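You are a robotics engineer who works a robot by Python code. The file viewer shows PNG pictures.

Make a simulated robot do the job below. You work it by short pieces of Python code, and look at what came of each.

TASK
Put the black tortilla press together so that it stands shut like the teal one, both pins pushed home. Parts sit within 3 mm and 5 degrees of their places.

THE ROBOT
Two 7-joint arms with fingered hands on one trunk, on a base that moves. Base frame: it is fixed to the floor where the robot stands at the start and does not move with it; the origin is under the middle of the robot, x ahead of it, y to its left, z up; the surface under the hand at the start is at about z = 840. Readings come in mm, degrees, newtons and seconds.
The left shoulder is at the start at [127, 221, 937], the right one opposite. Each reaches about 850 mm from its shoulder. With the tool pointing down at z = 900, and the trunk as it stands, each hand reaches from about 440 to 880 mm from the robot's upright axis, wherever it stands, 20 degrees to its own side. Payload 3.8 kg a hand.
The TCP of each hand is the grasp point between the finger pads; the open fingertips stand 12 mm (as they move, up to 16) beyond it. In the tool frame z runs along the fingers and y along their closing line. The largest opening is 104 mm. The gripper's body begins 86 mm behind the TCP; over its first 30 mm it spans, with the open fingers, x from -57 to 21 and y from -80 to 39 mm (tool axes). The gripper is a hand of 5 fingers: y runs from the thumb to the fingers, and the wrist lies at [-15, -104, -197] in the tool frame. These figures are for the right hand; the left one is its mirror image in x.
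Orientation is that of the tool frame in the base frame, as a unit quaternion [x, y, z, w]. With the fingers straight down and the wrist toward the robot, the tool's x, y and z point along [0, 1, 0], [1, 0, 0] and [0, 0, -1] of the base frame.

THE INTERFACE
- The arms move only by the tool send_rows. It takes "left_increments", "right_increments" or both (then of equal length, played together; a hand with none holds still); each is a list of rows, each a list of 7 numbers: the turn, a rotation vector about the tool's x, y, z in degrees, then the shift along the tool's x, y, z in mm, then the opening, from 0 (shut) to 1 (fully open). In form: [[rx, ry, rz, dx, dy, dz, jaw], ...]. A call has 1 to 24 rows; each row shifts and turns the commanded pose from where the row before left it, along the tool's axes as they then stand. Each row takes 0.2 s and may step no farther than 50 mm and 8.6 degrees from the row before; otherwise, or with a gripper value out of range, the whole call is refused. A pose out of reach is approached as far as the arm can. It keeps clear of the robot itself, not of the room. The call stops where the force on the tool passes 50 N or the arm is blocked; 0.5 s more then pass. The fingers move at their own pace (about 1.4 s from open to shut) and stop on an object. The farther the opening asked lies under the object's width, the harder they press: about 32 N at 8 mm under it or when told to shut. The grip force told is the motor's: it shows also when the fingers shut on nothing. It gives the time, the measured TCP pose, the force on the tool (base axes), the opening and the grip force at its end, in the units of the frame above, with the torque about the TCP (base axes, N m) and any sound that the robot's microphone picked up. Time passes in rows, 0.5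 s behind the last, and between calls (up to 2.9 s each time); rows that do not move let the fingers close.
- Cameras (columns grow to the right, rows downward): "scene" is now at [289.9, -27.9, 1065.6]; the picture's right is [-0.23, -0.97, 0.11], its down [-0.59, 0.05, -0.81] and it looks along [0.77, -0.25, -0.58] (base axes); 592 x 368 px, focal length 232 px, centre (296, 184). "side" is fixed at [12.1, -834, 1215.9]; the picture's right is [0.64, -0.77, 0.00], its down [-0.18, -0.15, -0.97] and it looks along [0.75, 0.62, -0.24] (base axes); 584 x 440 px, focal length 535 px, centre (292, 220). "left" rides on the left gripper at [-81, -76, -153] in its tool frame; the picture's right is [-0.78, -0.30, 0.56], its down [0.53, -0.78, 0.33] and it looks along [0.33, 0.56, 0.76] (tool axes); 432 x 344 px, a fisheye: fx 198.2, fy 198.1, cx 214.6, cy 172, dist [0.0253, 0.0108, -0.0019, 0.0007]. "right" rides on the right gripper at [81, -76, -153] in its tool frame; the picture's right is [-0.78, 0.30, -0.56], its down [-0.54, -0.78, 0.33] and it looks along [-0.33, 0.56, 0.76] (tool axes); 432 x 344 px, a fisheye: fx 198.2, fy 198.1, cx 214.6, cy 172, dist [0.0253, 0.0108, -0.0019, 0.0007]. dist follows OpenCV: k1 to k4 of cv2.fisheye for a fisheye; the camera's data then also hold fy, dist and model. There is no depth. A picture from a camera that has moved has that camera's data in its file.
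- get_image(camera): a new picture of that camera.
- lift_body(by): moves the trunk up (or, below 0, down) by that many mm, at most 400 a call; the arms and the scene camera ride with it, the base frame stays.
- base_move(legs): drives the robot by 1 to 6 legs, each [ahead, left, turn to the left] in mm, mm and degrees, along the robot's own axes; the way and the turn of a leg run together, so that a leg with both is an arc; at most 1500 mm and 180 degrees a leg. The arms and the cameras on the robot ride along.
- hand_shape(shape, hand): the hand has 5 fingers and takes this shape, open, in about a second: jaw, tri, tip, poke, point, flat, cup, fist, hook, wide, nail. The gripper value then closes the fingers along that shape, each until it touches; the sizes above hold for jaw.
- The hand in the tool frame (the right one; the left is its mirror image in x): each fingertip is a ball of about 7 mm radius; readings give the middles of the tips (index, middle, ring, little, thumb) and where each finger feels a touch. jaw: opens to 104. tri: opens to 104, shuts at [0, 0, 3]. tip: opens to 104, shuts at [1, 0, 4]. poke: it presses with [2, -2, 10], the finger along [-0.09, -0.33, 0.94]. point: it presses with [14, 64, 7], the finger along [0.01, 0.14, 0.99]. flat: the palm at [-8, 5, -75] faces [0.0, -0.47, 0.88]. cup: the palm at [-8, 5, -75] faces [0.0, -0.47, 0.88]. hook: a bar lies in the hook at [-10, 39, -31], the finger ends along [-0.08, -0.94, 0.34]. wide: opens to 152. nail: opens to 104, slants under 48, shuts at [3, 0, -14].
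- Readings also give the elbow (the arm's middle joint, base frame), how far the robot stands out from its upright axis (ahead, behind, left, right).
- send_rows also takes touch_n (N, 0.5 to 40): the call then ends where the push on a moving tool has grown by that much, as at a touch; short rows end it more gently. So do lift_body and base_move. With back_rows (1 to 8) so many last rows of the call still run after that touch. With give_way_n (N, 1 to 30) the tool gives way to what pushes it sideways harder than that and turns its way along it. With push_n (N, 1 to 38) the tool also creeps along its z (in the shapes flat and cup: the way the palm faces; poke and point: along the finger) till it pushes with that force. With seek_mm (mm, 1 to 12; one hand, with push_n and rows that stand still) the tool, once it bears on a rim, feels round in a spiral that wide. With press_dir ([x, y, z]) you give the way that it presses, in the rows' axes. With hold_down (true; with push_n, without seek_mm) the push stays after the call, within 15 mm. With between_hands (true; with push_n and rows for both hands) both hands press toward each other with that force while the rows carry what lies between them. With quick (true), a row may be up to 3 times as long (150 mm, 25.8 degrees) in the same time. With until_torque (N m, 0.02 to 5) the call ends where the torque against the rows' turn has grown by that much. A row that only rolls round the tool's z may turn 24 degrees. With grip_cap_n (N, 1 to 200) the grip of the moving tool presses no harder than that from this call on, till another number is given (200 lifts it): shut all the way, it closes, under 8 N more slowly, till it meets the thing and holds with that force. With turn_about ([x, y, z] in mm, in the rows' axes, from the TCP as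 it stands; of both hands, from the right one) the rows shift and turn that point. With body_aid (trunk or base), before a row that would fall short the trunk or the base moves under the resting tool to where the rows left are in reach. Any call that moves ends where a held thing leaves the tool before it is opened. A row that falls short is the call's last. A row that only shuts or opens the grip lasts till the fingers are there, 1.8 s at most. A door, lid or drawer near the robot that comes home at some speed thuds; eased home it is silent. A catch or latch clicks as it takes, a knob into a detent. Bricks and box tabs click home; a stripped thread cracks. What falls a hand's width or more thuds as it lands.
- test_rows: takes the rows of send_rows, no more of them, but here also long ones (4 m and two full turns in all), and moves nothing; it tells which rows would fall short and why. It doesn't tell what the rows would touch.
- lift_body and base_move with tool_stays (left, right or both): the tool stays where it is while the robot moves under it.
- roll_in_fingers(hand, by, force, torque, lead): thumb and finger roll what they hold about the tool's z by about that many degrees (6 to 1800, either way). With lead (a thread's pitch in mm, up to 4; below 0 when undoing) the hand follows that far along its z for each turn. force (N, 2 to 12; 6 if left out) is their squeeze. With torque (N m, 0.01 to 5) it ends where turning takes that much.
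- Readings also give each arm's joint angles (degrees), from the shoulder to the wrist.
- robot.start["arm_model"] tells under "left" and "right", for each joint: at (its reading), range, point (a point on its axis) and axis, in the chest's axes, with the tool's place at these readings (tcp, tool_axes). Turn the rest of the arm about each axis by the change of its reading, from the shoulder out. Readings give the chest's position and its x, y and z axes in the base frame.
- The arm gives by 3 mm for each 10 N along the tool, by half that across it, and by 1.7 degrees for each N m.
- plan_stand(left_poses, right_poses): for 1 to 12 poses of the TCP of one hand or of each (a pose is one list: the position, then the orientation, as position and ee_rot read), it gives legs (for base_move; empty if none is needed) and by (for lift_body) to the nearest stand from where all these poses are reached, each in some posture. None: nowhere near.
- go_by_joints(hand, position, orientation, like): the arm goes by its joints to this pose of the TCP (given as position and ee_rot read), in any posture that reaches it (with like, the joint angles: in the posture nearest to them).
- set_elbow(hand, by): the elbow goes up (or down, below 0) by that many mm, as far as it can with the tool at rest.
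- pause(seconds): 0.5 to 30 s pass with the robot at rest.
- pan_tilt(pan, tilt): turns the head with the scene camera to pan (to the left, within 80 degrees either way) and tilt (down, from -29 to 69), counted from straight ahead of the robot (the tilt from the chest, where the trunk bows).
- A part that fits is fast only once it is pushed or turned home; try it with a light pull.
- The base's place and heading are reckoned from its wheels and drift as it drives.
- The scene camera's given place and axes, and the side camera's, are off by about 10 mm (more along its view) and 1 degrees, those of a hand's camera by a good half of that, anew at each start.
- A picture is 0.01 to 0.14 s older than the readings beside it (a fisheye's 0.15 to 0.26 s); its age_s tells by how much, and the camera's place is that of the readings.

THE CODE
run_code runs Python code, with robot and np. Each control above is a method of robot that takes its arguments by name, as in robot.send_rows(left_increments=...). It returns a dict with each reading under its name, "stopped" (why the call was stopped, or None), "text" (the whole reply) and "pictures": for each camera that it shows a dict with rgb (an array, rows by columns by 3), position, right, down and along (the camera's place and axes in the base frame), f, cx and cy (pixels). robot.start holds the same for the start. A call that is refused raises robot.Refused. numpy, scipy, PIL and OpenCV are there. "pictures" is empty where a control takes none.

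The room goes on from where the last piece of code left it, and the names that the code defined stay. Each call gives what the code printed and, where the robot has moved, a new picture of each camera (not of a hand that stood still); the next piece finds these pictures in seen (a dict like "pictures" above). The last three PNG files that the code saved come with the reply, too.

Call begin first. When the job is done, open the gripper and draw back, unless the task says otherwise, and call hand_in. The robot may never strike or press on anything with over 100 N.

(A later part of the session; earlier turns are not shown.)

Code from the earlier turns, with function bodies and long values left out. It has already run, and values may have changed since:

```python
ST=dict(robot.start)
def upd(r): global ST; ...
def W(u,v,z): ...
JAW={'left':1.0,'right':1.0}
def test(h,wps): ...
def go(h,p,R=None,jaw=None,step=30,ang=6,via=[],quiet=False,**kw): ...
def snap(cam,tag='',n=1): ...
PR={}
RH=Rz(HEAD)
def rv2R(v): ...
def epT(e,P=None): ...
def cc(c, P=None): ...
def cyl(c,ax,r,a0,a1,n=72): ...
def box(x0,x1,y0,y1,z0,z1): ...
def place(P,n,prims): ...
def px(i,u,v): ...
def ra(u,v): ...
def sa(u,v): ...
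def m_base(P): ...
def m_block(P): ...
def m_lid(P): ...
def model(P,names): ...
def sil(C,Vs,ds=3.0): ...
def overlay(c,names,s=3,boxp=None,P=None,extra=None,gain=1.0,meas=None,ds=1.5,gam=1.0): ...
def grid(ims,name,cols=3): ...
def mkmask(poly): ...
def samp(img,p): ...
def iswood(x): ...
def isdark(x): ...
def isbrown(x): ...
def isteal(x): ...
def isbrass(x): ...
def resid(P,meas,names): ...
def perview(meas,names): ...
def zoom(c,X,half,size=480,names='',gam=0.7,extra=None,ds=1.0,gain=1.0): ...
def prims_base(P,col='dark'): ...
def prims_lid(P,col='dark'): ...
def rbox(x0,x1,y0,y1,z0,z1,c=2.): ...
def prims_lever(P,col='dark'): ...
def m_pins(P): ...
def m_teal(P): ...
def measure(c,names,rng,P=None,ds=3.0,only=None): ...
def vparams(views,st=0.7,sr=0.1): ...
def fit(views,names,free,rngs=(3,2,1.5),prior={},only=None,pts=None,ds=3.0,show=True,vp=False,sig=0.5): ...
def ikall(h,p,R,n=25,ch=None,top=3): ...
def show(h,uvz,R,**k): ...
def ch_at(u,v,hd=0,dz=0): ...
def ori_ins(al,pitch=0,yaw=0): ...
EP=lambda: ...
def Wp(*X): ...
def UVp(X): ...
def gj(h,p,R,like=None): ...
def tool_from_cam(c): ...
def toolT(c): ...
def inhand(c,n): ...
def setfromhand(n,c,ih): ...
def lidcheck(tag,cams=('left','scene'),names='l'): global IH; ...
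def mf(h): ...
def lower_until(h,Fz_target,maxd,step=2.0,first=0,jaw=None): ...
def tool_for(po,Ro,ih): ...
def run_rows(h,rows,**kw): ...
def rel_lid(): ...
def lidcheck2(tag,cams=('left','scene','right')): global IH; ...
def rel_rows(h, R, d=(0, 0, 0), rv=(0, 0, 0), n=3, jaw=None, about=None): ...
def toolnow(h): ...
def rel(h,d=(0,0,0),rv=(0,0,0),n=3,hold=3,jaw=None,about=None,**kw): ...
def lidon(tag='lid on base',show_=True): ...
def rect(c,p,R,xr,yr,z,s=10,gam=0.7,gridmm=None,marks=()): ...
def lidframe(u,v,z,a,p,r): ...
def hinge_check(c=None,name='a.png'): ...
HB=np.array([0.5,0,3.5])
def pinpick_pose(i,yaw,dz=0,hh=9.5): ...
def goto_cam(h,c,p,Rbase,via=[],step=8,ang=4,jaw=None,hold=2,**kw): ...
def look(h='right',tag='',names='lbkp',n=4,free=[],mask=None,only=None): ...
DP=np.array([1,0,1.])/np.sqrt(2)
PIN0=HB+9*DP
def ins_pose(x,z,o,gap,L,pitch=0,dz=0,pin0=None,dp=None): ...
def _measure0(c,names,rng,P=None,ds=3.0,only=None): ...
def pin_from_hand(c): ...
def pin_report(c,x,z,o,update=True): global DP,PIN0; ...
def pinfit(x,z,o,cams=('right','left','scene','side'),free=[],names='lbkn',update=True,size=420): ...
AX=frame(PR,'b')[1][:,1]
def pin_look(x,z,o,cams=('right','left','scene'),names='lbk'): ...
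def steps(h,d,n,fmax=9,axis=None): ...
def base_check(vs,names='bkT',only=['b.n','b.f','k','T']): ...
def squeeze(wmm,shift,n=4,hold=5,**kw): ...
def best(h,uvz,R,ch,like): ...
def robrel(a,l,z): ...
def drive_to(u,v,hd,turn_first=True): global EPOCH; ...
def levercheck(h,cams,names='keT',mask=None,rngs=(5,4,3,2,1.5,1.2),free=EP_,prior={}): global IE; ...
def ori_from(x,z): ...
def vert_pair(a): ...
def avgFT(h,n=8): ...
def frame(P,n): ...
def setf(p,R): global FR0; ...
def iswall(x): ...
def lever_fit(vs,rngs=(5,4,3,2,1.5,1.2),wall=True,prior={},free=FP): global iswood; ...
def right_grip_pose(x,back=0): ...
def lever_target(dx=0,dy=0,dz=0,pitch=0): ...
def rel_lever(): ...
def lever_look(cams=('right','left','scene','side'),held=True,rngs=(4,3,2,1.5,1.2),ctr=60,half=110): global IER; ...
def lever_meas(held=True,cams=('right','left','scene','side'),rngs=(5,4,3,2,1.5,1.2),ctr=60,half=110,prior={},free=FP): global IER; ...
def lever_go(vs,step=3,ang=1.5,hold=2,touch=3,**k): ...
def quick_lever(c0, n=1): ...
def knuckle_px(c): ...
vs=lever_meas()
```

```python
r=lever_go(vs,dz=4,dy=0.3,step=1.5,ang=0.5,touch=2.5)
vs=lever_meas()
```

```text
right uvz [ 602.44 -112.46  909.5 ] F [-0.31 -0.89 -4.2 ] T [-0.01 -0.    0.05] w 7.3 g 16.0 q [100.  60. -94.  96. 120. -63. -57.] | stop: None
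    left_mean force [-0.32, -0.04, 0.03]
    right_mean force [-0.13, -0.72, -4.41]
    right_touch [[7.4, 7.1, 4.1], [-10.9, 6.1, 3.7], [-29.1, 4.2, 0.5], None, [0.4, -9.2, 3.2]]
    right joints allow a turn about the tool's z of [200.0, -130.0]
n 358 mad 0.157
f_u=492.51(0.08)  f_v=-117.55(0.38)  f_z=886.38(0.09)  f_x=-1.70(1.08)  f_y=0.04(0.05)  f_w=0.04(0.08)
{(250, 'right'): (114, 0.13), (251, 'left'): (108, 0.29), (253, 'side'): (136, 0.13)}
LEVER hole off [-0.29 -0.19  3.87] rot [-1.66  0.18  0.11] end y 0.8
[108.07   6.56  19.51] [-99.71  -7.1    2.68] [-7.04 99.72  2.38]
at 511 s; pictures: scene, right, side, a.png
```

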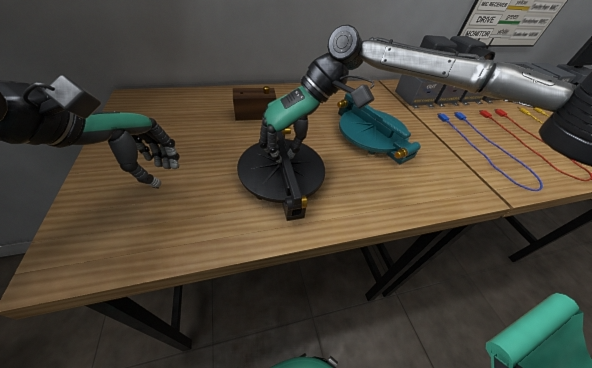

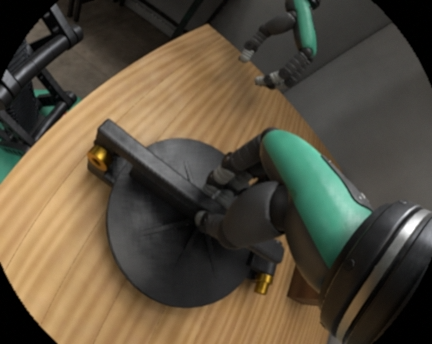

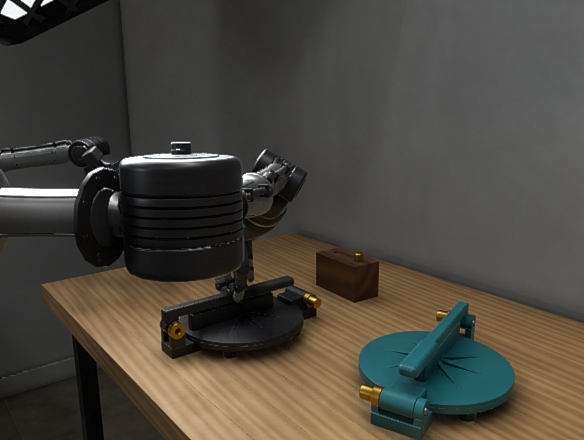

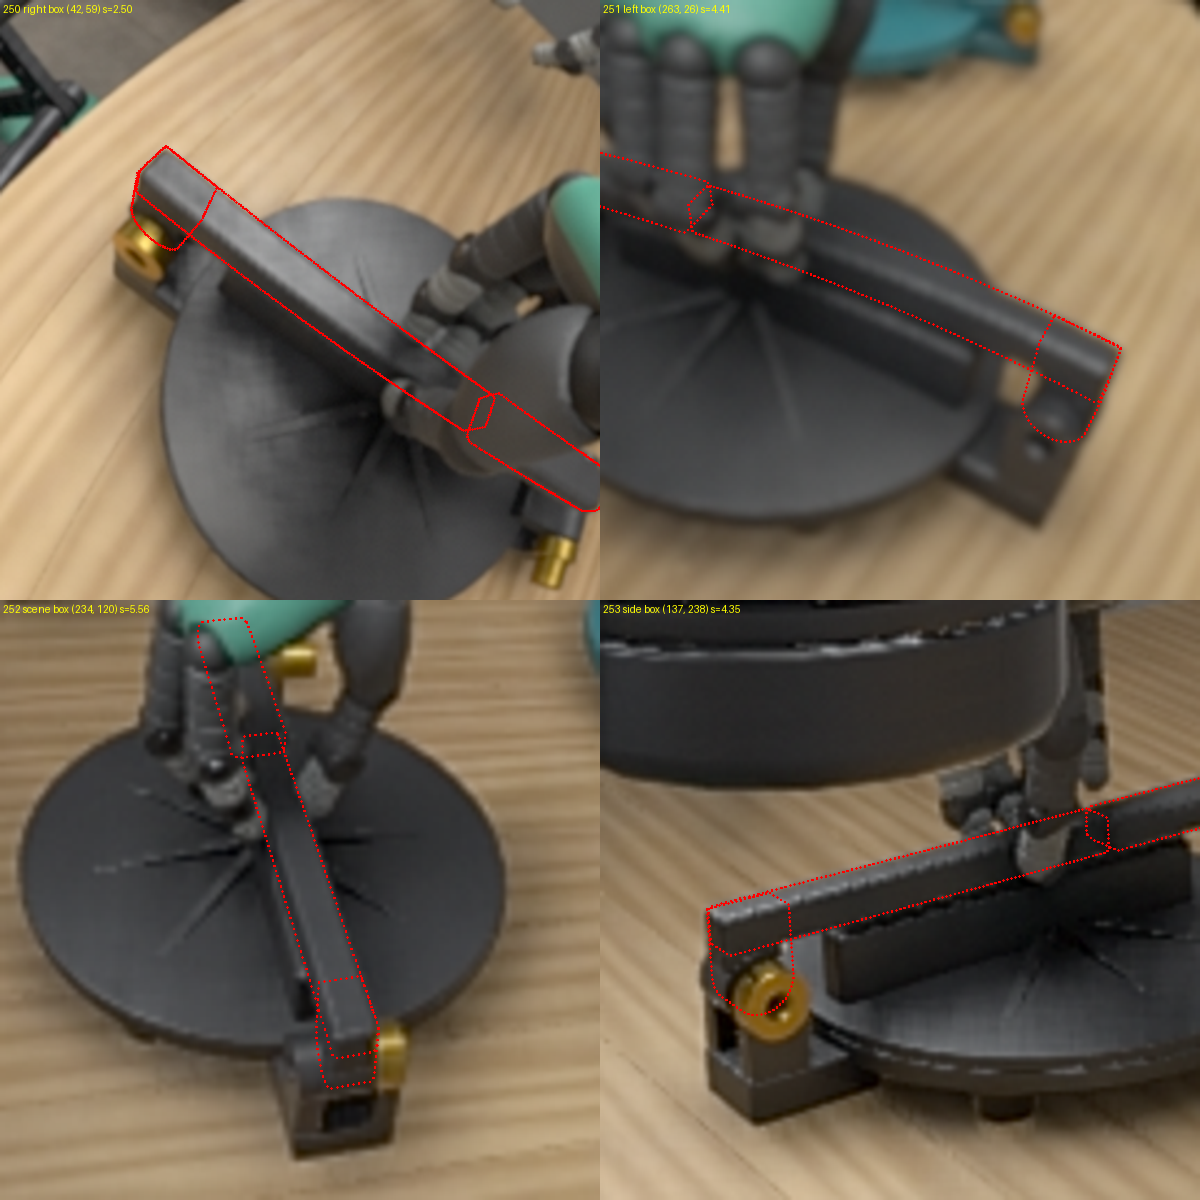

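```python
for i in range(4):
    r=rel('right',RH@np.array([0.0,0.0,-1.5]),n=2,hold=4)
    f=np.array(r['right_mean_force']) if 'right_mean_force' in r else None
    if f is None:
        print([k for k in r.keys()]);break
    if f[2]>-1.0:break
vs=lever_meas()
```

```text
right uvz [ 600.73 -111.73  907.7 ] F [ 0.19  0.04 -4.3 ] T [-0.01  0.02  0.02] w 7.2 g 16.0 q [100.  60. -94.  96. 120. -63. -57.] | stop: None
    left_mean force [-0.14, 0.08, -0.09]
    right_mean force [-0.26, -0.55, -4.62]
    right_touch [[6.8, 6.4, 4.9], [-11.3, 5.7, 3.7], [-28.4, 5.4, 0.6], None, [-0.2, -9.8, 2.5]]
    right joints allow a turn about the tool's z of [200.0, -130.0]
['stopped', 'text', 't', 'left_position', 'left_ee_rot', 'left_contact_force', 'left_mean force', 'left_torque', 'left_width', 'left_gripper_force', 'left_shape', 'left_fingertips', 'left_joint angles', 'left_elbow', 'right_position', 'right_ee_rot', 'right_contact_force', 'right_mean force', 'right_torque', 'right_width', 'right_gripper_force', 'right_shape', 'right_fingertips', 'right_touch', 'right_joint angles', 'right_elbow', "right joints allow a turn about the tool's z of", 'trunk travel left (down, up)', 'robot x, y, heading', 'stands out', 'chest position', 'chest axes', 'head pan, tilt', 'pictures']
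n 342 mad 0.132
f_u=491.72(0.08)  f_v=-116.76(0.39)  f_z=885.29(0.09)  f_x=1.91(1.10)  f_y=0.30(0.05)  f_w=0.04(0.09)
{(254, 'right'): (103, 0.1), (255, 'left'): (105, 0.34), (257, 'side'): (134, 0.13)}
LEVER hole off [-1.07  0.6   2.79] rot [0.33 0.57 0.1 ] end y 0.9
[108.12   7.21  19.28] [-99.7   -7.01   3.15] [-7.04 99.75 -0.96]
at 512 s; pictures: scene, side, a.png
```

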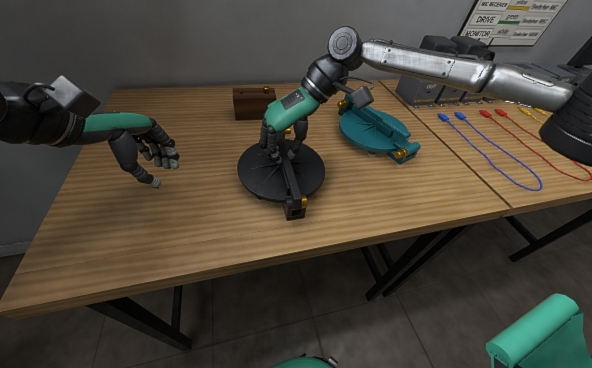

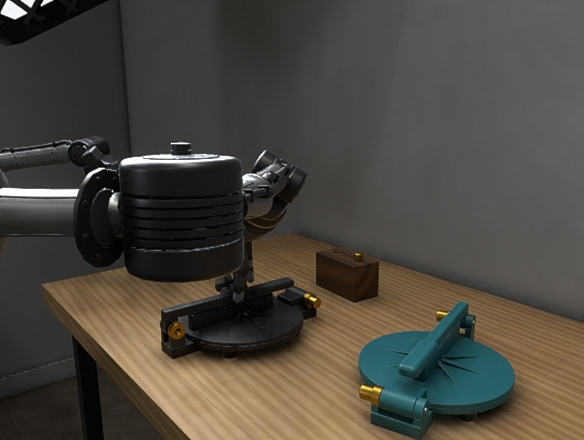

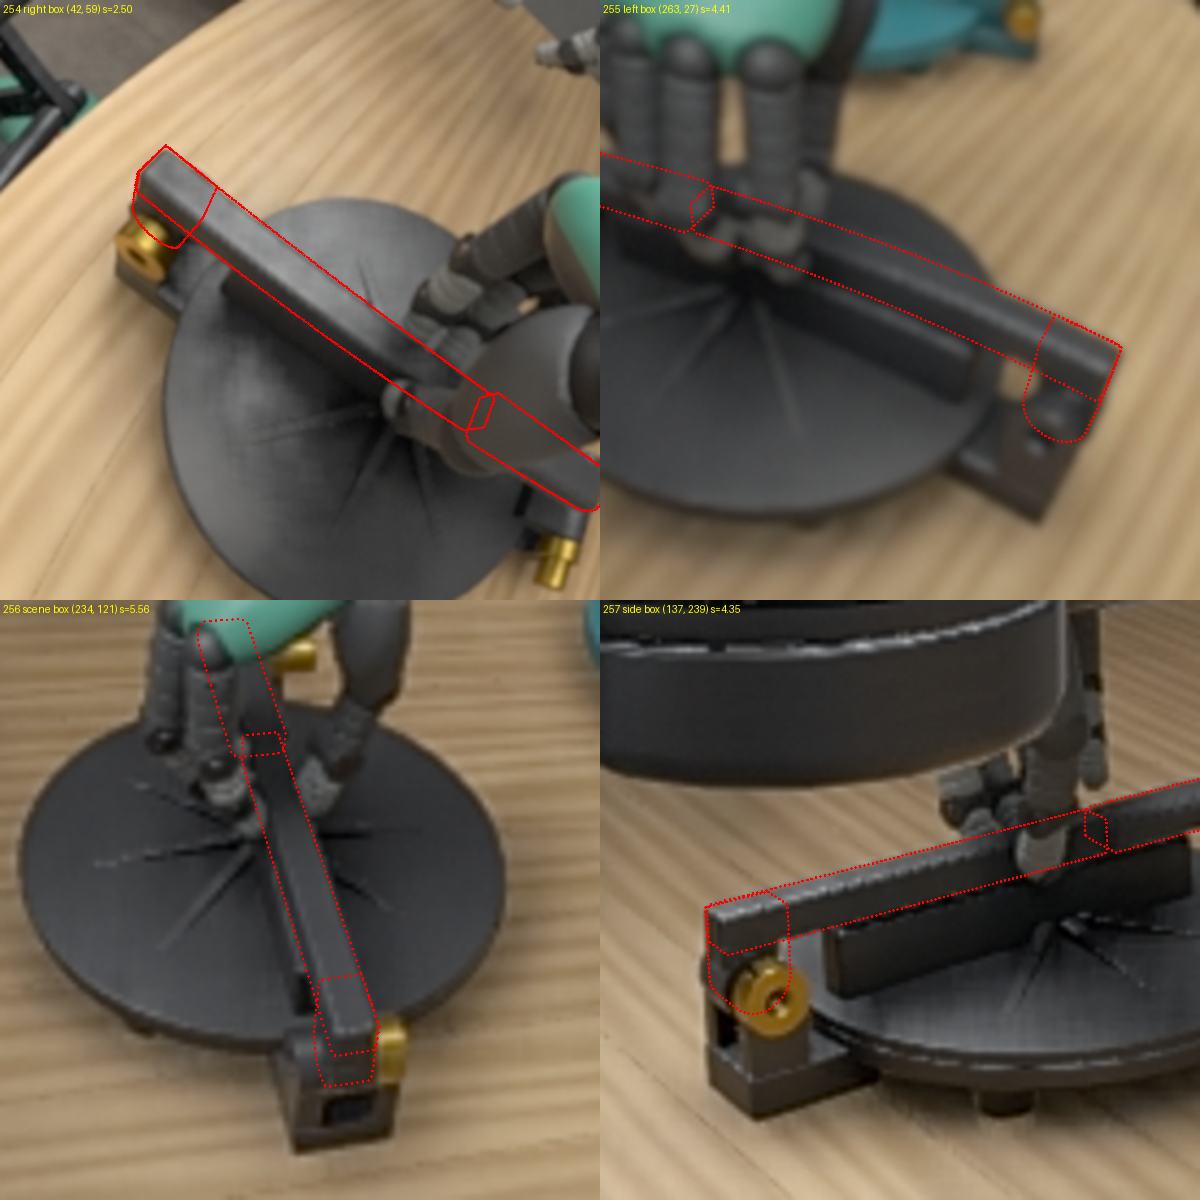

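```python
r=steps('right',RH@np.array([0.8,-0.2,-1.5]),1)
for i in range(4):
    r=steps('right',RH@np.array([0.0,0,-1.2]),1)
    if mf('right')[2]>-1.5:break
vs=lever_meas()
```

```text
0 [ 599.99 -114.34  906.8 ] [ 0.15 -0.77 -4.69] [-0.    0.01  0.07] 7.2 None
0 [ 602.15 -114.36  906.3 ] [-0.46 -0.79 -3.97] [-0.01  0.02  0.08] 7.2 None
0 [ 601.91 -114.21  906.1 ] [ 1.12 -0.44  0.24] [-0.04 -0.02  0.02] 7.1 None
n 321 mad 0.132
f_u=493.12(0.08)  f_v=-116.85(0.40)  f_z=882.70(0.09)  f_x=0.03(1.13)  f_y=-0.15(0.05)  f_w=-0.22(0.09)
{(258, 'right'): (90, 0.12), (259, 'left'): (98, 0.24), (261, 'side'): (133, 0.12)}
LEVER hole off [0.33 0.49 0.19] rot [ 0.35  0.25 -0.13] end y -0.1
[107.95   7.21  19.22] [-99.69  -7.39   2.89] [-7.42 99.72 -1.  ]
at 516 s; pictures: scene, side, a.png
```

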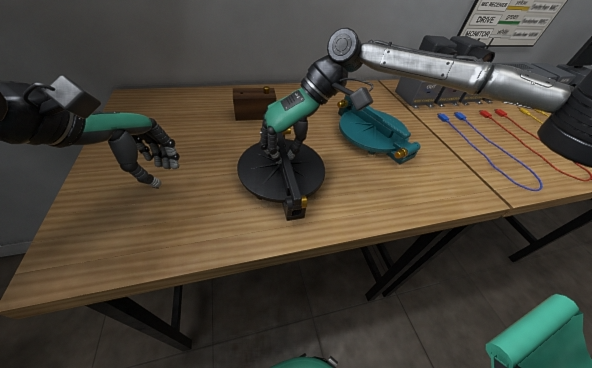

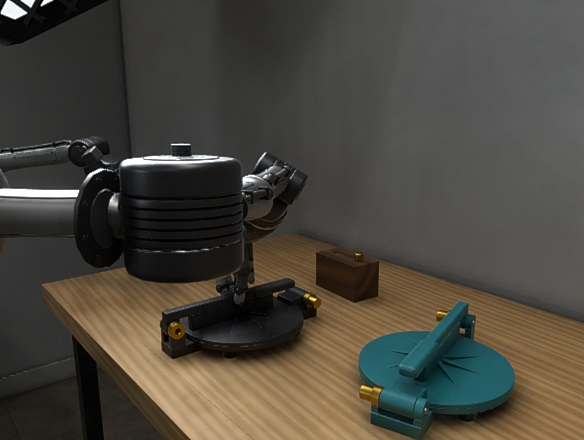

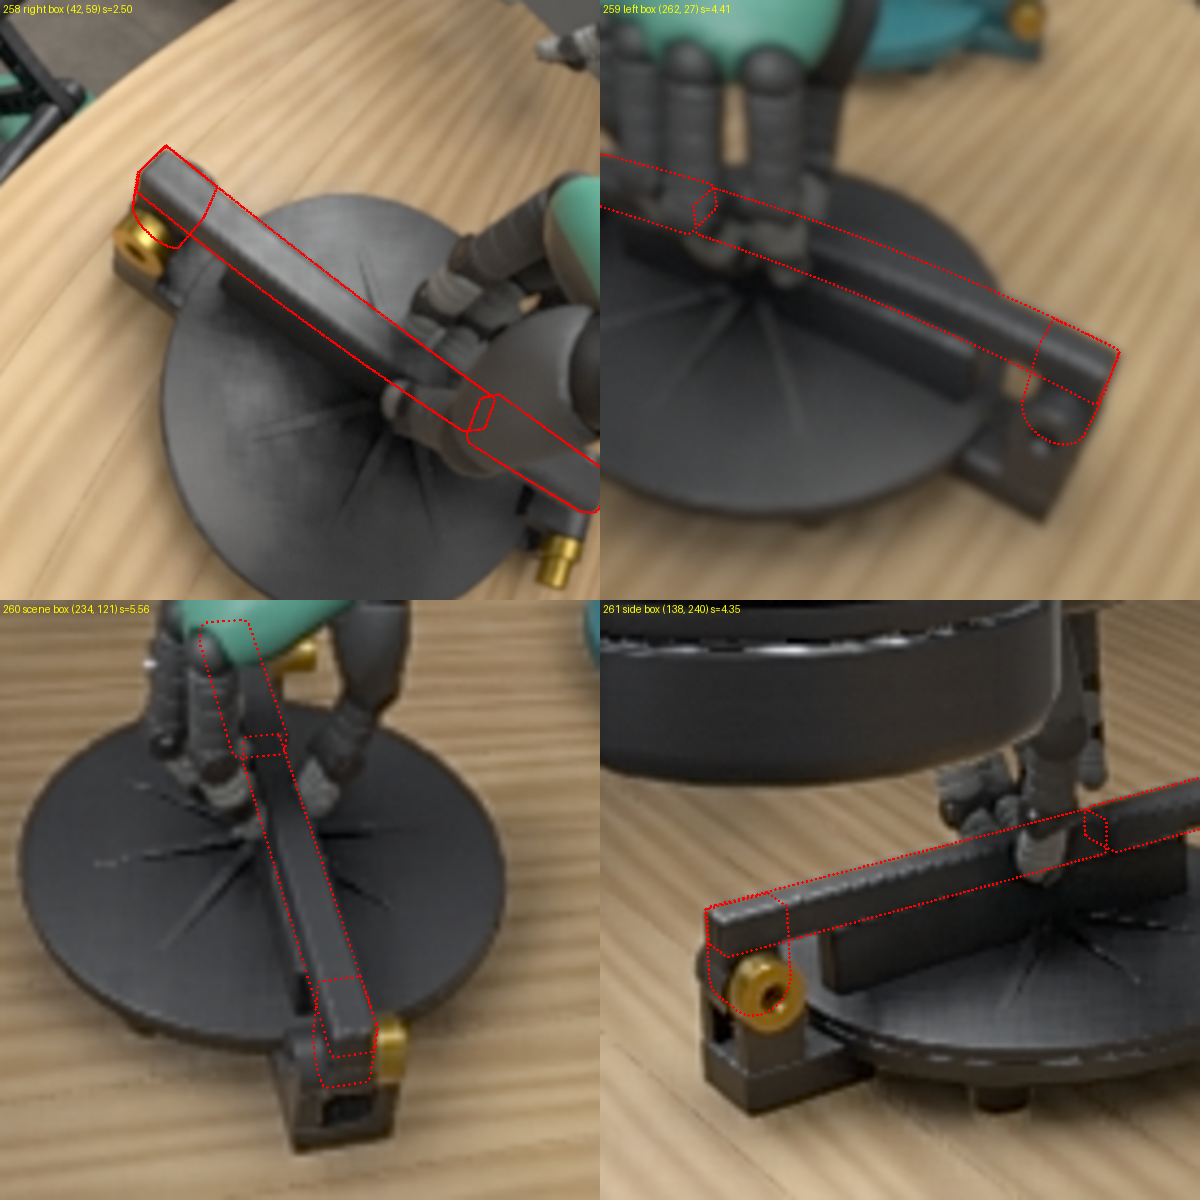

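```python
rows=[[0,0,0,0,0,0,j] for j in (0.04,0.04,0.08,0.08,0.12,0.12,0.16,0.16,0.2,0.24,0.28,0.32,0.36,0.4,0.4,0.4)]
r=run_rows('right',rows)
vs=lever_meas(held=False)
```

```text
right uvz [ 602.77 -111.67  906.7 ] F [-0.68 -0.16  0.3 ] T [0.   0.03 0.  ] w 40.4 g 0.1 q [100.  60. -94.  95. 119. -63. -57.] | stop: None
    left_mean force [0.11, 0.02, 0.07]
    right_mean force [-0.12, -0.03, -0.6]
    right joints allow a turn about the tool's z of [200.0, -130.0]
n 305 mad 0.122
f_u=493.30(0.08)  f_v=-117.06(0.40)  f_z=882.77(0.09)  f_x=-0.34(1.12)  f_y=-0.09(0.05)  f_w=-0.15(0.11)
{(262, 'right'): (90, 0.08), (263, 'left'): (88, 0.2), (265, 'side'): (127, 0.11)}
LEVER hole off [0.51 0.28 0.27] rot [-0.03  0.31 -0.06] end y 0.0
at 521 s; pictures: scene, right, side, a.png
```

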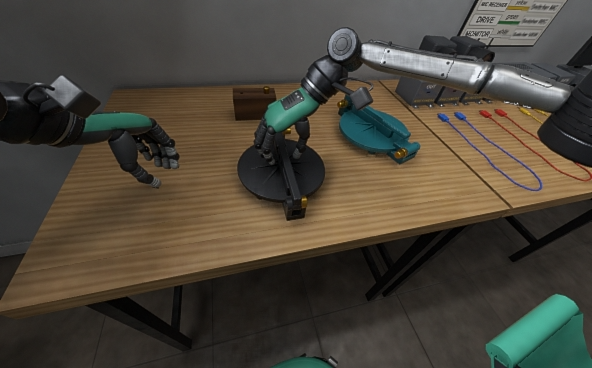

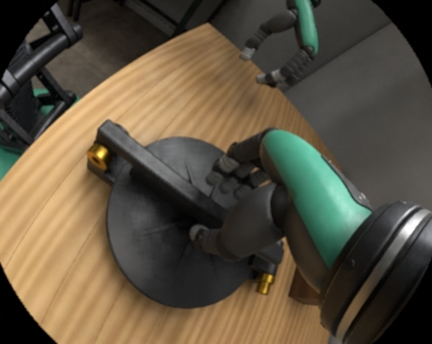

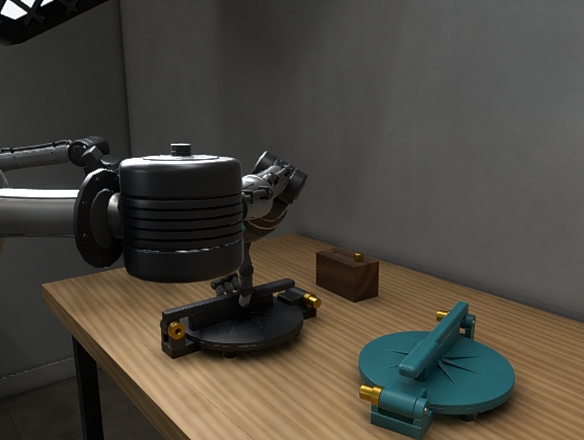

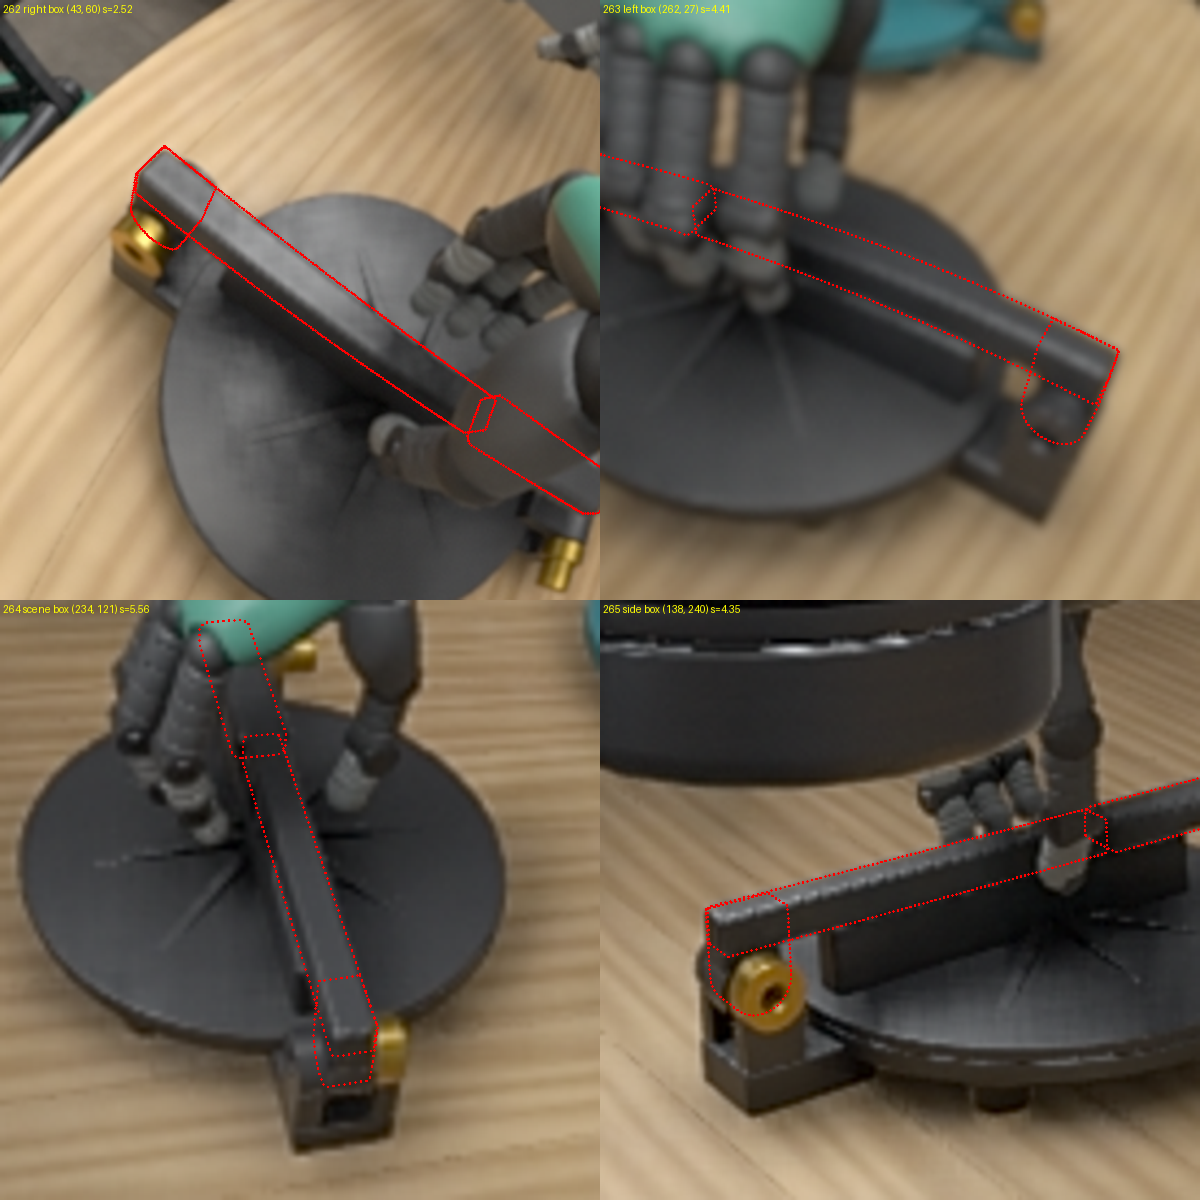

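```python
r=rel('right',[0,0,100.],n=10,hold=2,touch_n=4)
print(HB,PIN0,DP,AX,PR['nL'])
```

```text
right uvz [ 600.4  -109.85 1003.7 ] F [ 0.09 -0.39  0.4 ] T [ 0.01 -0.02  0.02] w 40.4 g 0.1 q [109.  59. -90.  94. 123. -73. -52.] | stop: None
    left_mean force [0.17, -0.62, -0.29]
    right_mean force [0.3, 0.09, 0.25]
    right joints allow a turn about the tool's z of [220.0, -120.0]
[0.5 0.  3.5] [ 6.46  0.09 10.02] [ 0.65 -0.03  0.76] [-0.01  1.    0.  ] 63.5
at 526 s; pictures: scene, right, side
```

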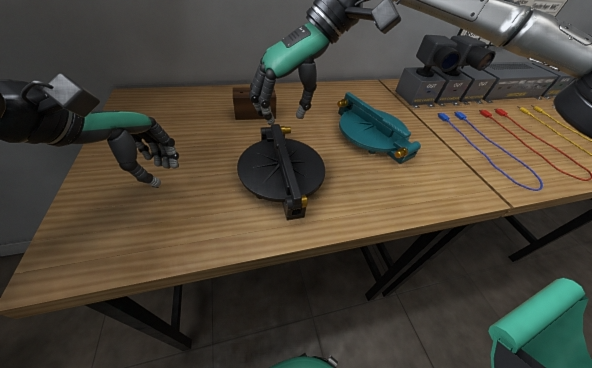

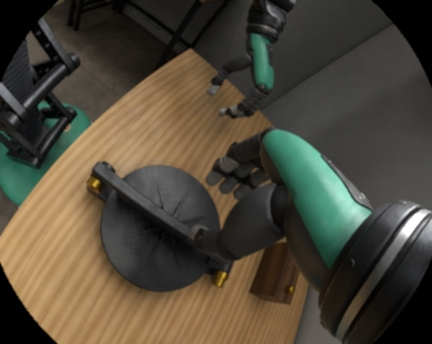

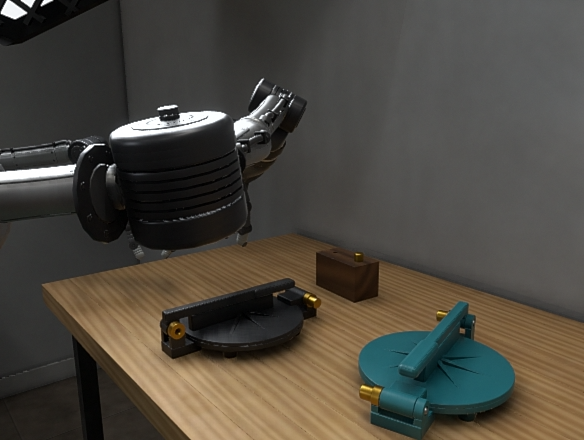

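```python
print('elbows',UVp(ST['right_elbow']),UVp(ST['left_elbow']))
DP=np.array([1,0,1.])/np.sqrt(2);PIN0=HB+9*DP;PR['nL']=39.
for yaw in (50,70,90):
    p,R=pinpick_pose(2,yaw,0,9);print('pick yaw',yaw,p);show('right',p,R)
for pitch in (0,-10,-20):
    p,R=ins_pose(-122,41.3,19,5,39,pitch);print('ins',pitch,p);show('right',p,R)
```

```text
elbows [ 371.73 -426.54 1151.4 ] [ 257.29  436.32 1082.7 ]
pick yaw 50 [ 871.73 -116.97  922.03]
   m55 [ 90.  32. -82.  63.  41. -46.  -8.] elbow [ 439. -307. 1083.]
   m46 [ 71.  23. -44.  63.  23. -55. -26.] elbow [ 426. -276. 1010.]
   m11 [  74.   26.  -52.   63. -153.   54.  158.] elbow [ 429. -287. 1024.]
pick yaw 70 [ 871.36 -117.61  922.03]
   m61 [ 88.  38. -78.  63.  68. -35. -45.] elbow [ 429. -336. 1079.]
   m42 [ 63.  19. -21.  63.  37. -55. -67.] elbow [ 413. -266.  980.]
   m37 [  72.   31.  -48.   63. -127.   46.  126.] elbow [ 421. -313. 1022.]
pick yaw 90 [ 871.23 -118.34  922.03]
   m49 [  74.   30.  -42.   51. -100.   52.   85.] elbow [ 427. -308. 1031.]
   m49 [ 81.  34. -59.  51.  94. -46. -94.] elbow [ 429. -323. 1056.]
   m42 [ 101.   37. -105.   51.  -44.   32.   76.] elbow [ 435. -330. 1123.]
ins 0 [ 493.83 -192.17  884.63]
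   m6 [  43.  112.  -66.  138. -107.    1. -114.] elbow [ 177. -511. 1200.]
   m6 [ 63. 110. -82. 138.  86.  -7.  49.] elbow [ 159. -517. 1170.]
   m6 [ 23. 117. -50. 138.  94.   8.  50.] elbow [ 203. -495. 1237.]
ins -10 [ 494.2  -192.16  884.59]
   m10 [ 73. 107. -86. 134.  98. -22.  45.] elbow [ 165. -520. 1151.]
   m10 [   4.  128.  -33.  134. -112.  -12.  -89.] elbow [ 245. -456. 1287.]
   m10 [  56.  108.  -72.  134.  -77.   18. -137.] elbow [ 175. -517. 1173.]
ins -20 [ 494.56 -192.16  884.5 ]
   m14 [ 78. 103. -86. 130. 104. -34.  48.] elbow [ 182. -520. 1139.]
   m14 [ 45. 105. -57. 130. 112. -27.  43.] elbow [ 196. -514. 1177.]
   m14 [  72.  103.  -81.  130.  -75.   33. -133.] elbow [ 184. -519. 1145.]
at 526 s; pictures: none, as the robot has not moved
```

```python
r=upd(robot.hand_shape(shape='tip',hand='right'));JAW['right']=1.0
p,R=pinpick_pose(2,70,70,9)
print(test('right',[(Wp(p+[-120,0,20]),R),(Wp(p),R)]))
go('right',Wp(p),R,jaw=0.32,via=[(Wp(p+[-120,0,20]),R)],step=20,ang=5)
print(UVp(ST['right_elbow']))
c=look('right','pin2',names='bkpT')
pp=np.array([PR['p2_u'],PR['p2_v'],PR['zt']+PR['k_h']+7])
grid([zoom(c,pp,70,600,'kp'),zoom(c,pp,70,600,'')],'a.png',2)
```

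```text
every row is in reach
right fingertips at the last pose, as now bent (base frame): [[857.0, -262.0, 991.0], [802.0, -300.0, 1030.0], [804.0, -305.0, 1048.0], [807.0, -309.0, 1059.0], [794.0, -360.0, 991.0]]
right uvz [ 872.13 -115.47  994.  ] F [ 0.02 -0.1   0.2 ] T [ 0.   -0.01  0.  ] w 32.3 g 0.0 q [102.  38. -93.  63.  80. -35. -44.] | stop: None
    right joints allow a turn about the tool's z of [10.0, -40.0]
   err [-0.13 -0.98  1.97] 0.37
[ 430.86 -342.28 1141.3 ]
{(266, 'right'): (268, 0.11)}
at 531 s; pictures: scene, right, side, a.png
```

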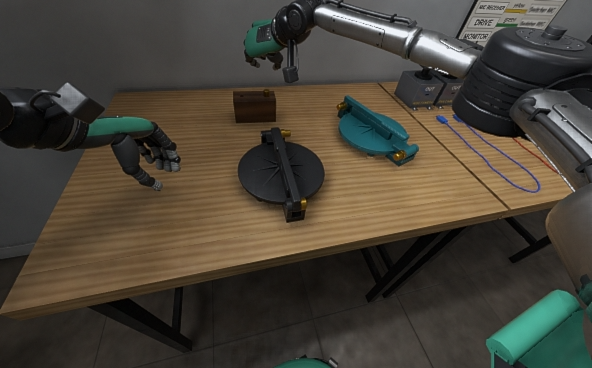

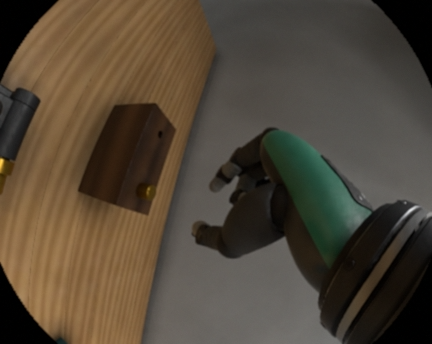

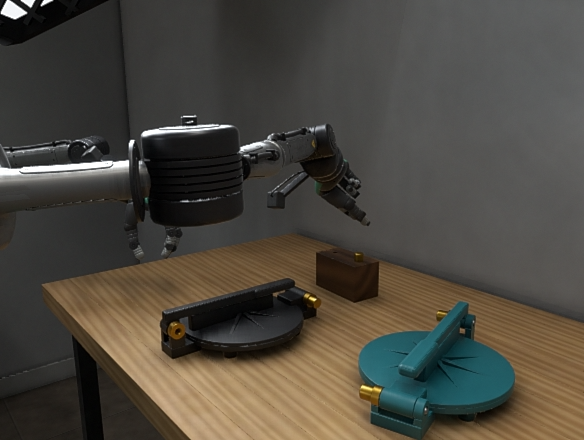

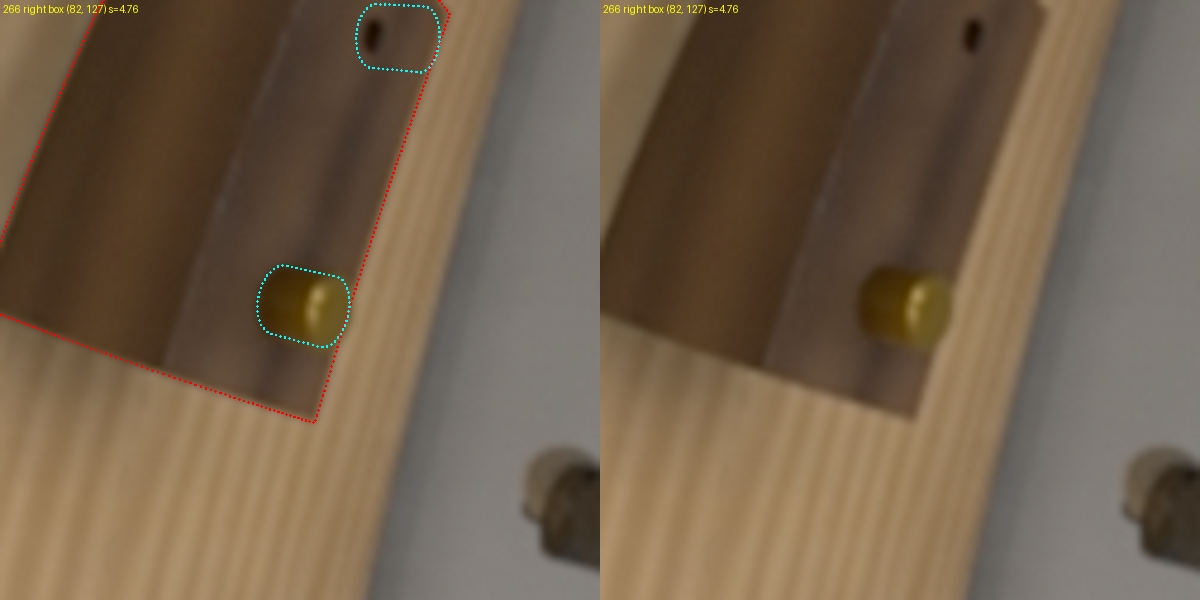

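```python
s=snap('side','chk',1);C=cc(s)
pt,Rt=toolT(c);cam=pt+Rt@[81,-76,-153];print('cam',cam,'tcp',pt)
for px in ((273,209),(367,226)):
    d=C['along']+np.array(C['right'])*(px[0]-C['cx'])/C['f']+np.array(C['down'])*(px[1]-C['cy'])/C['f']
    t=(cam[1]-C['position'][1])/d[1];print(px,C['position']+t*d)
p,R=pinpick_pose(2,70,22,9)
r=goto_cam('right',c,p,R,step=8,hold=2,touch_n=4)
c=look('right','pin2',names='bkpT');pt,Rt=toolT(c);print(pt-p)
s=snap('side','chk',2)
grid([zoom(c,pp,70,600,'kp'),zoom(s,pp+[-100,0,0],160,600,'')],'a.png',2)
```

```text
cam [ 690.46 -132.65 1042.96] tcp [ 872.13 -118.11  992.63]
(273, 209) [ 668.73 -132.65 1039.19]
(367, 226) [ 880.38 -132.65  978.64]
right uvz [ 872.14 -115.98  943.5 ] F [-0.11  0.49 -0.1 ] T [-0.01  0.01  0.02] w 32.3 g 0.0 q [ 98.  38. -93.  62.  77. -31. -42.] | stop: None
    left_mean force [0.07, 0.16, -0.05]
    right_mean force [-0.02, -0.27, -0.17]
    right joints allow a turn about the tool's z of [0.0, -40.0]
{(268, 'right'): (254, 0.12)}
[ 1.24 -0.95  0.37]
at 534 s; pictures: scene, right, side, a.png
```

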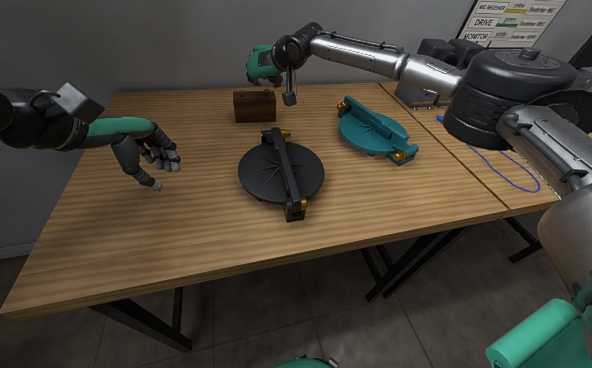

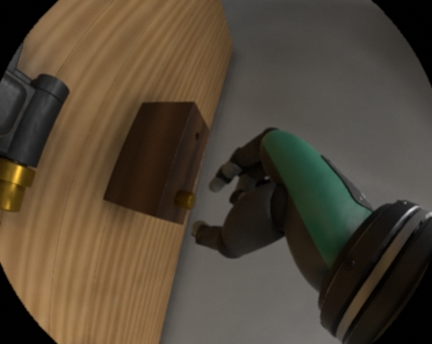

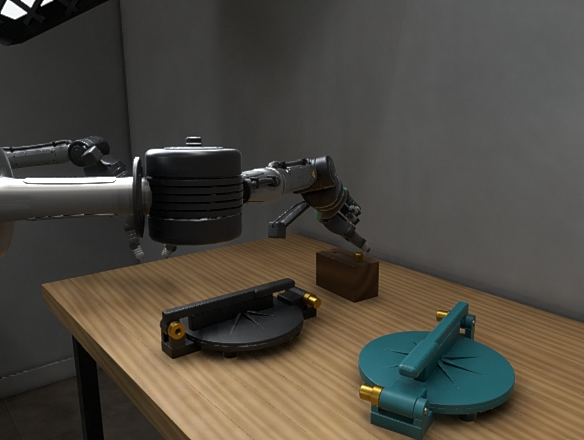

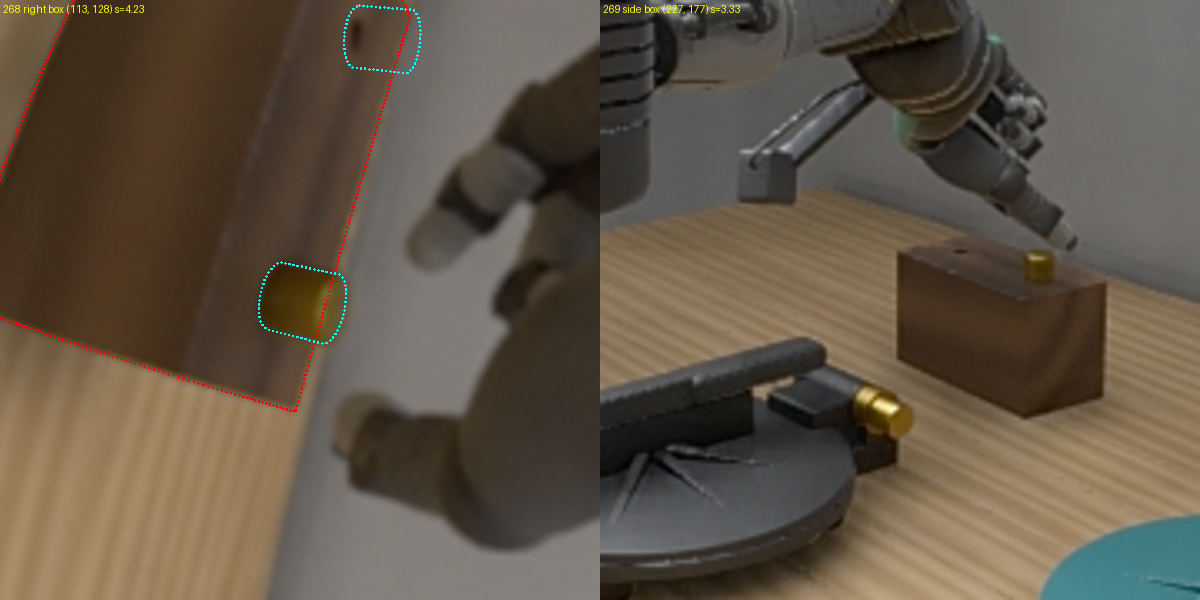

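```python
p,R=pinpick_pose(2,70,0,9)
r=goto_cam('right',c,p,R,step=4,hold=3,touch_n=3)
c=look('right','pin2',names='bkpT');pt,Rt=toolT(c);print(pt-p, np.round(Rt.T@(np.array([PR['p2_u'],PR['p2_v'],PR['zt']+PR['k_h']+9])-pt),1), ST['right_fingertips'])
s=snap('side','chk',2)
grid([zoom(c,pp,50,600,'kp'),zoom(s,pp,60,600,'')],'a.png',2)
```

```text
right uvz [ 871.11 -116.84  922.9 ] F [0.1  0.02 0.4 ] T [-0.02 -0.   -0.01] w 32.3 g 0.1 q [ 95.  38. -94.  62.  75. -29. -41.] | stop: None
    left_mean force [-0.25, -0.22, 0.01]
    right_mean force [0.08, -0.32, -0.14]
    right joints allow a turn about the tool's z of [0.0, -40.0]
{(270, 'right'): (254, 0.18)}
[-0.6  -1.16  0.91] [1.1 1.3 4.3] [[0.7, 23.2, 4.1], [-8.5, -4.5, -47.0], [-25.7, -7.0, -54.6], [-35.7, -7.5, -62.0], [0.3, -24.2, 3.0]]
at 536 s; pictures: scene, right, side, a.png
```

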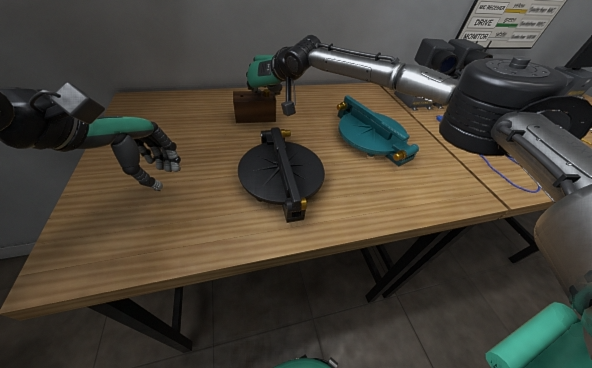

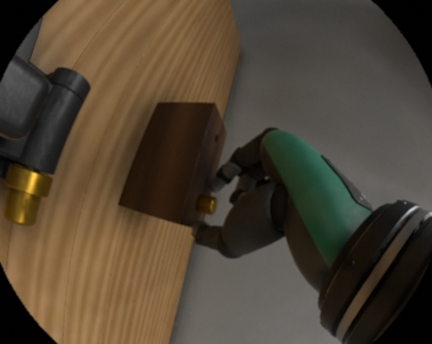

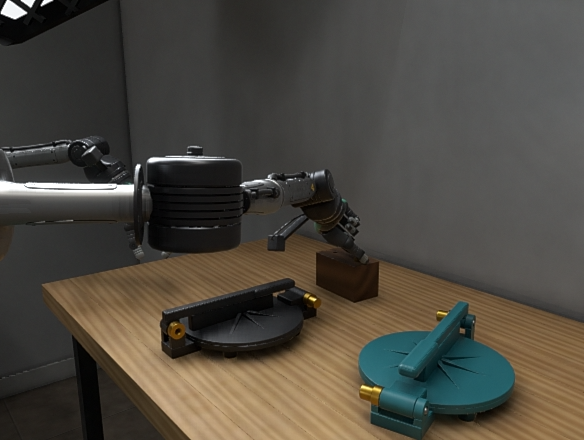

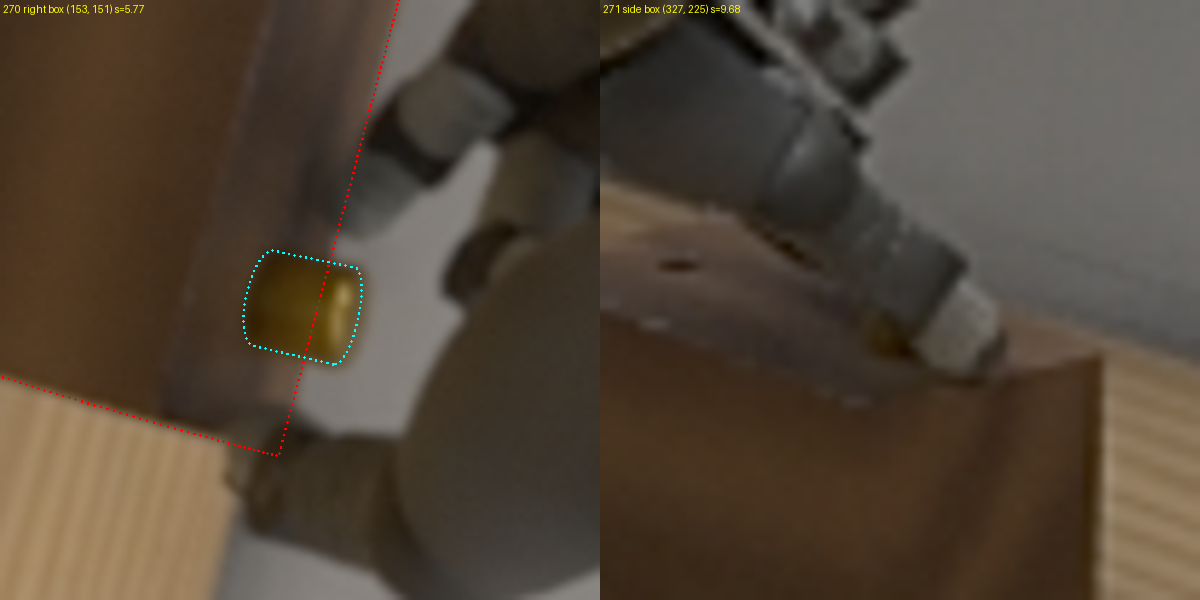

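```python
r=goto_cam('right',c,p,R,step=1,hold=2)
r=run_rows('right',[[0,0,0,0,0,0,0.0]]*12,grip_cap_n=16)
c=look('right','pin2 grip',names='bkT');pt,Rt=toolT(c);print(pt-p, np.round(Rt.T@(np.array([PR['p2_u'],PR['p2_v'],PR['zt']+PR['k_h']+9])-pt),1), ST['right_fingertips'])
s=snap('side','chk',2)
grid([zoom(c,pp,50,600,'kp'),zoom(s,pp,60,600,'')],'a.png',2)
```

```text
right uvz [ 871.69 -112.7   921.4 ] F [0.5  0.94 0.7 ] T [-0.04  0.03  0.01] w 32.3 g 0.0 q [ 95.  37. -93.  61.  77. -29. -43.] | stop: None
    left_mean force [-0.03, -0.33, -0.08]
    right_mean force [0.2, -0.04, -0.33]
    right joints allow a turn about the tool's z of [0.0, -40.0]
right uvz [ 871.63 -112.41  921.6 ] F [-0.25  0.66 -0.2 ] T [ 0.04  0.02 -0.01] w 11.9 g 7.0 q [ 95.  37. -93.  61.  77. -29. -43.] | stop: None
    left_mean force [-0.11, -0.03, 0.06]
    right_mean force [0.05, 0.53, 0.01]
    right_touch [[1.7, 6.3, 4.0], None, None, None, [0.3, -9.4, 4.2]]
    right joints allow a turn about the tool's z of [0.0, -40.0]
{(272, 'right'): (253, 0.17)}
[ 0.33  0.52 -0.26] [ 0.4 -0.6  3.2] [[1.8, 12.2, 3.9], [-7.5, -1.8, -57.4], [-24.9, -4.6, -64.9], [-36.8, -5.0, -70.2], [-0.5, -16.1, 3.5]]
at 541 s; pictures: scene, right, side, a.png
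```

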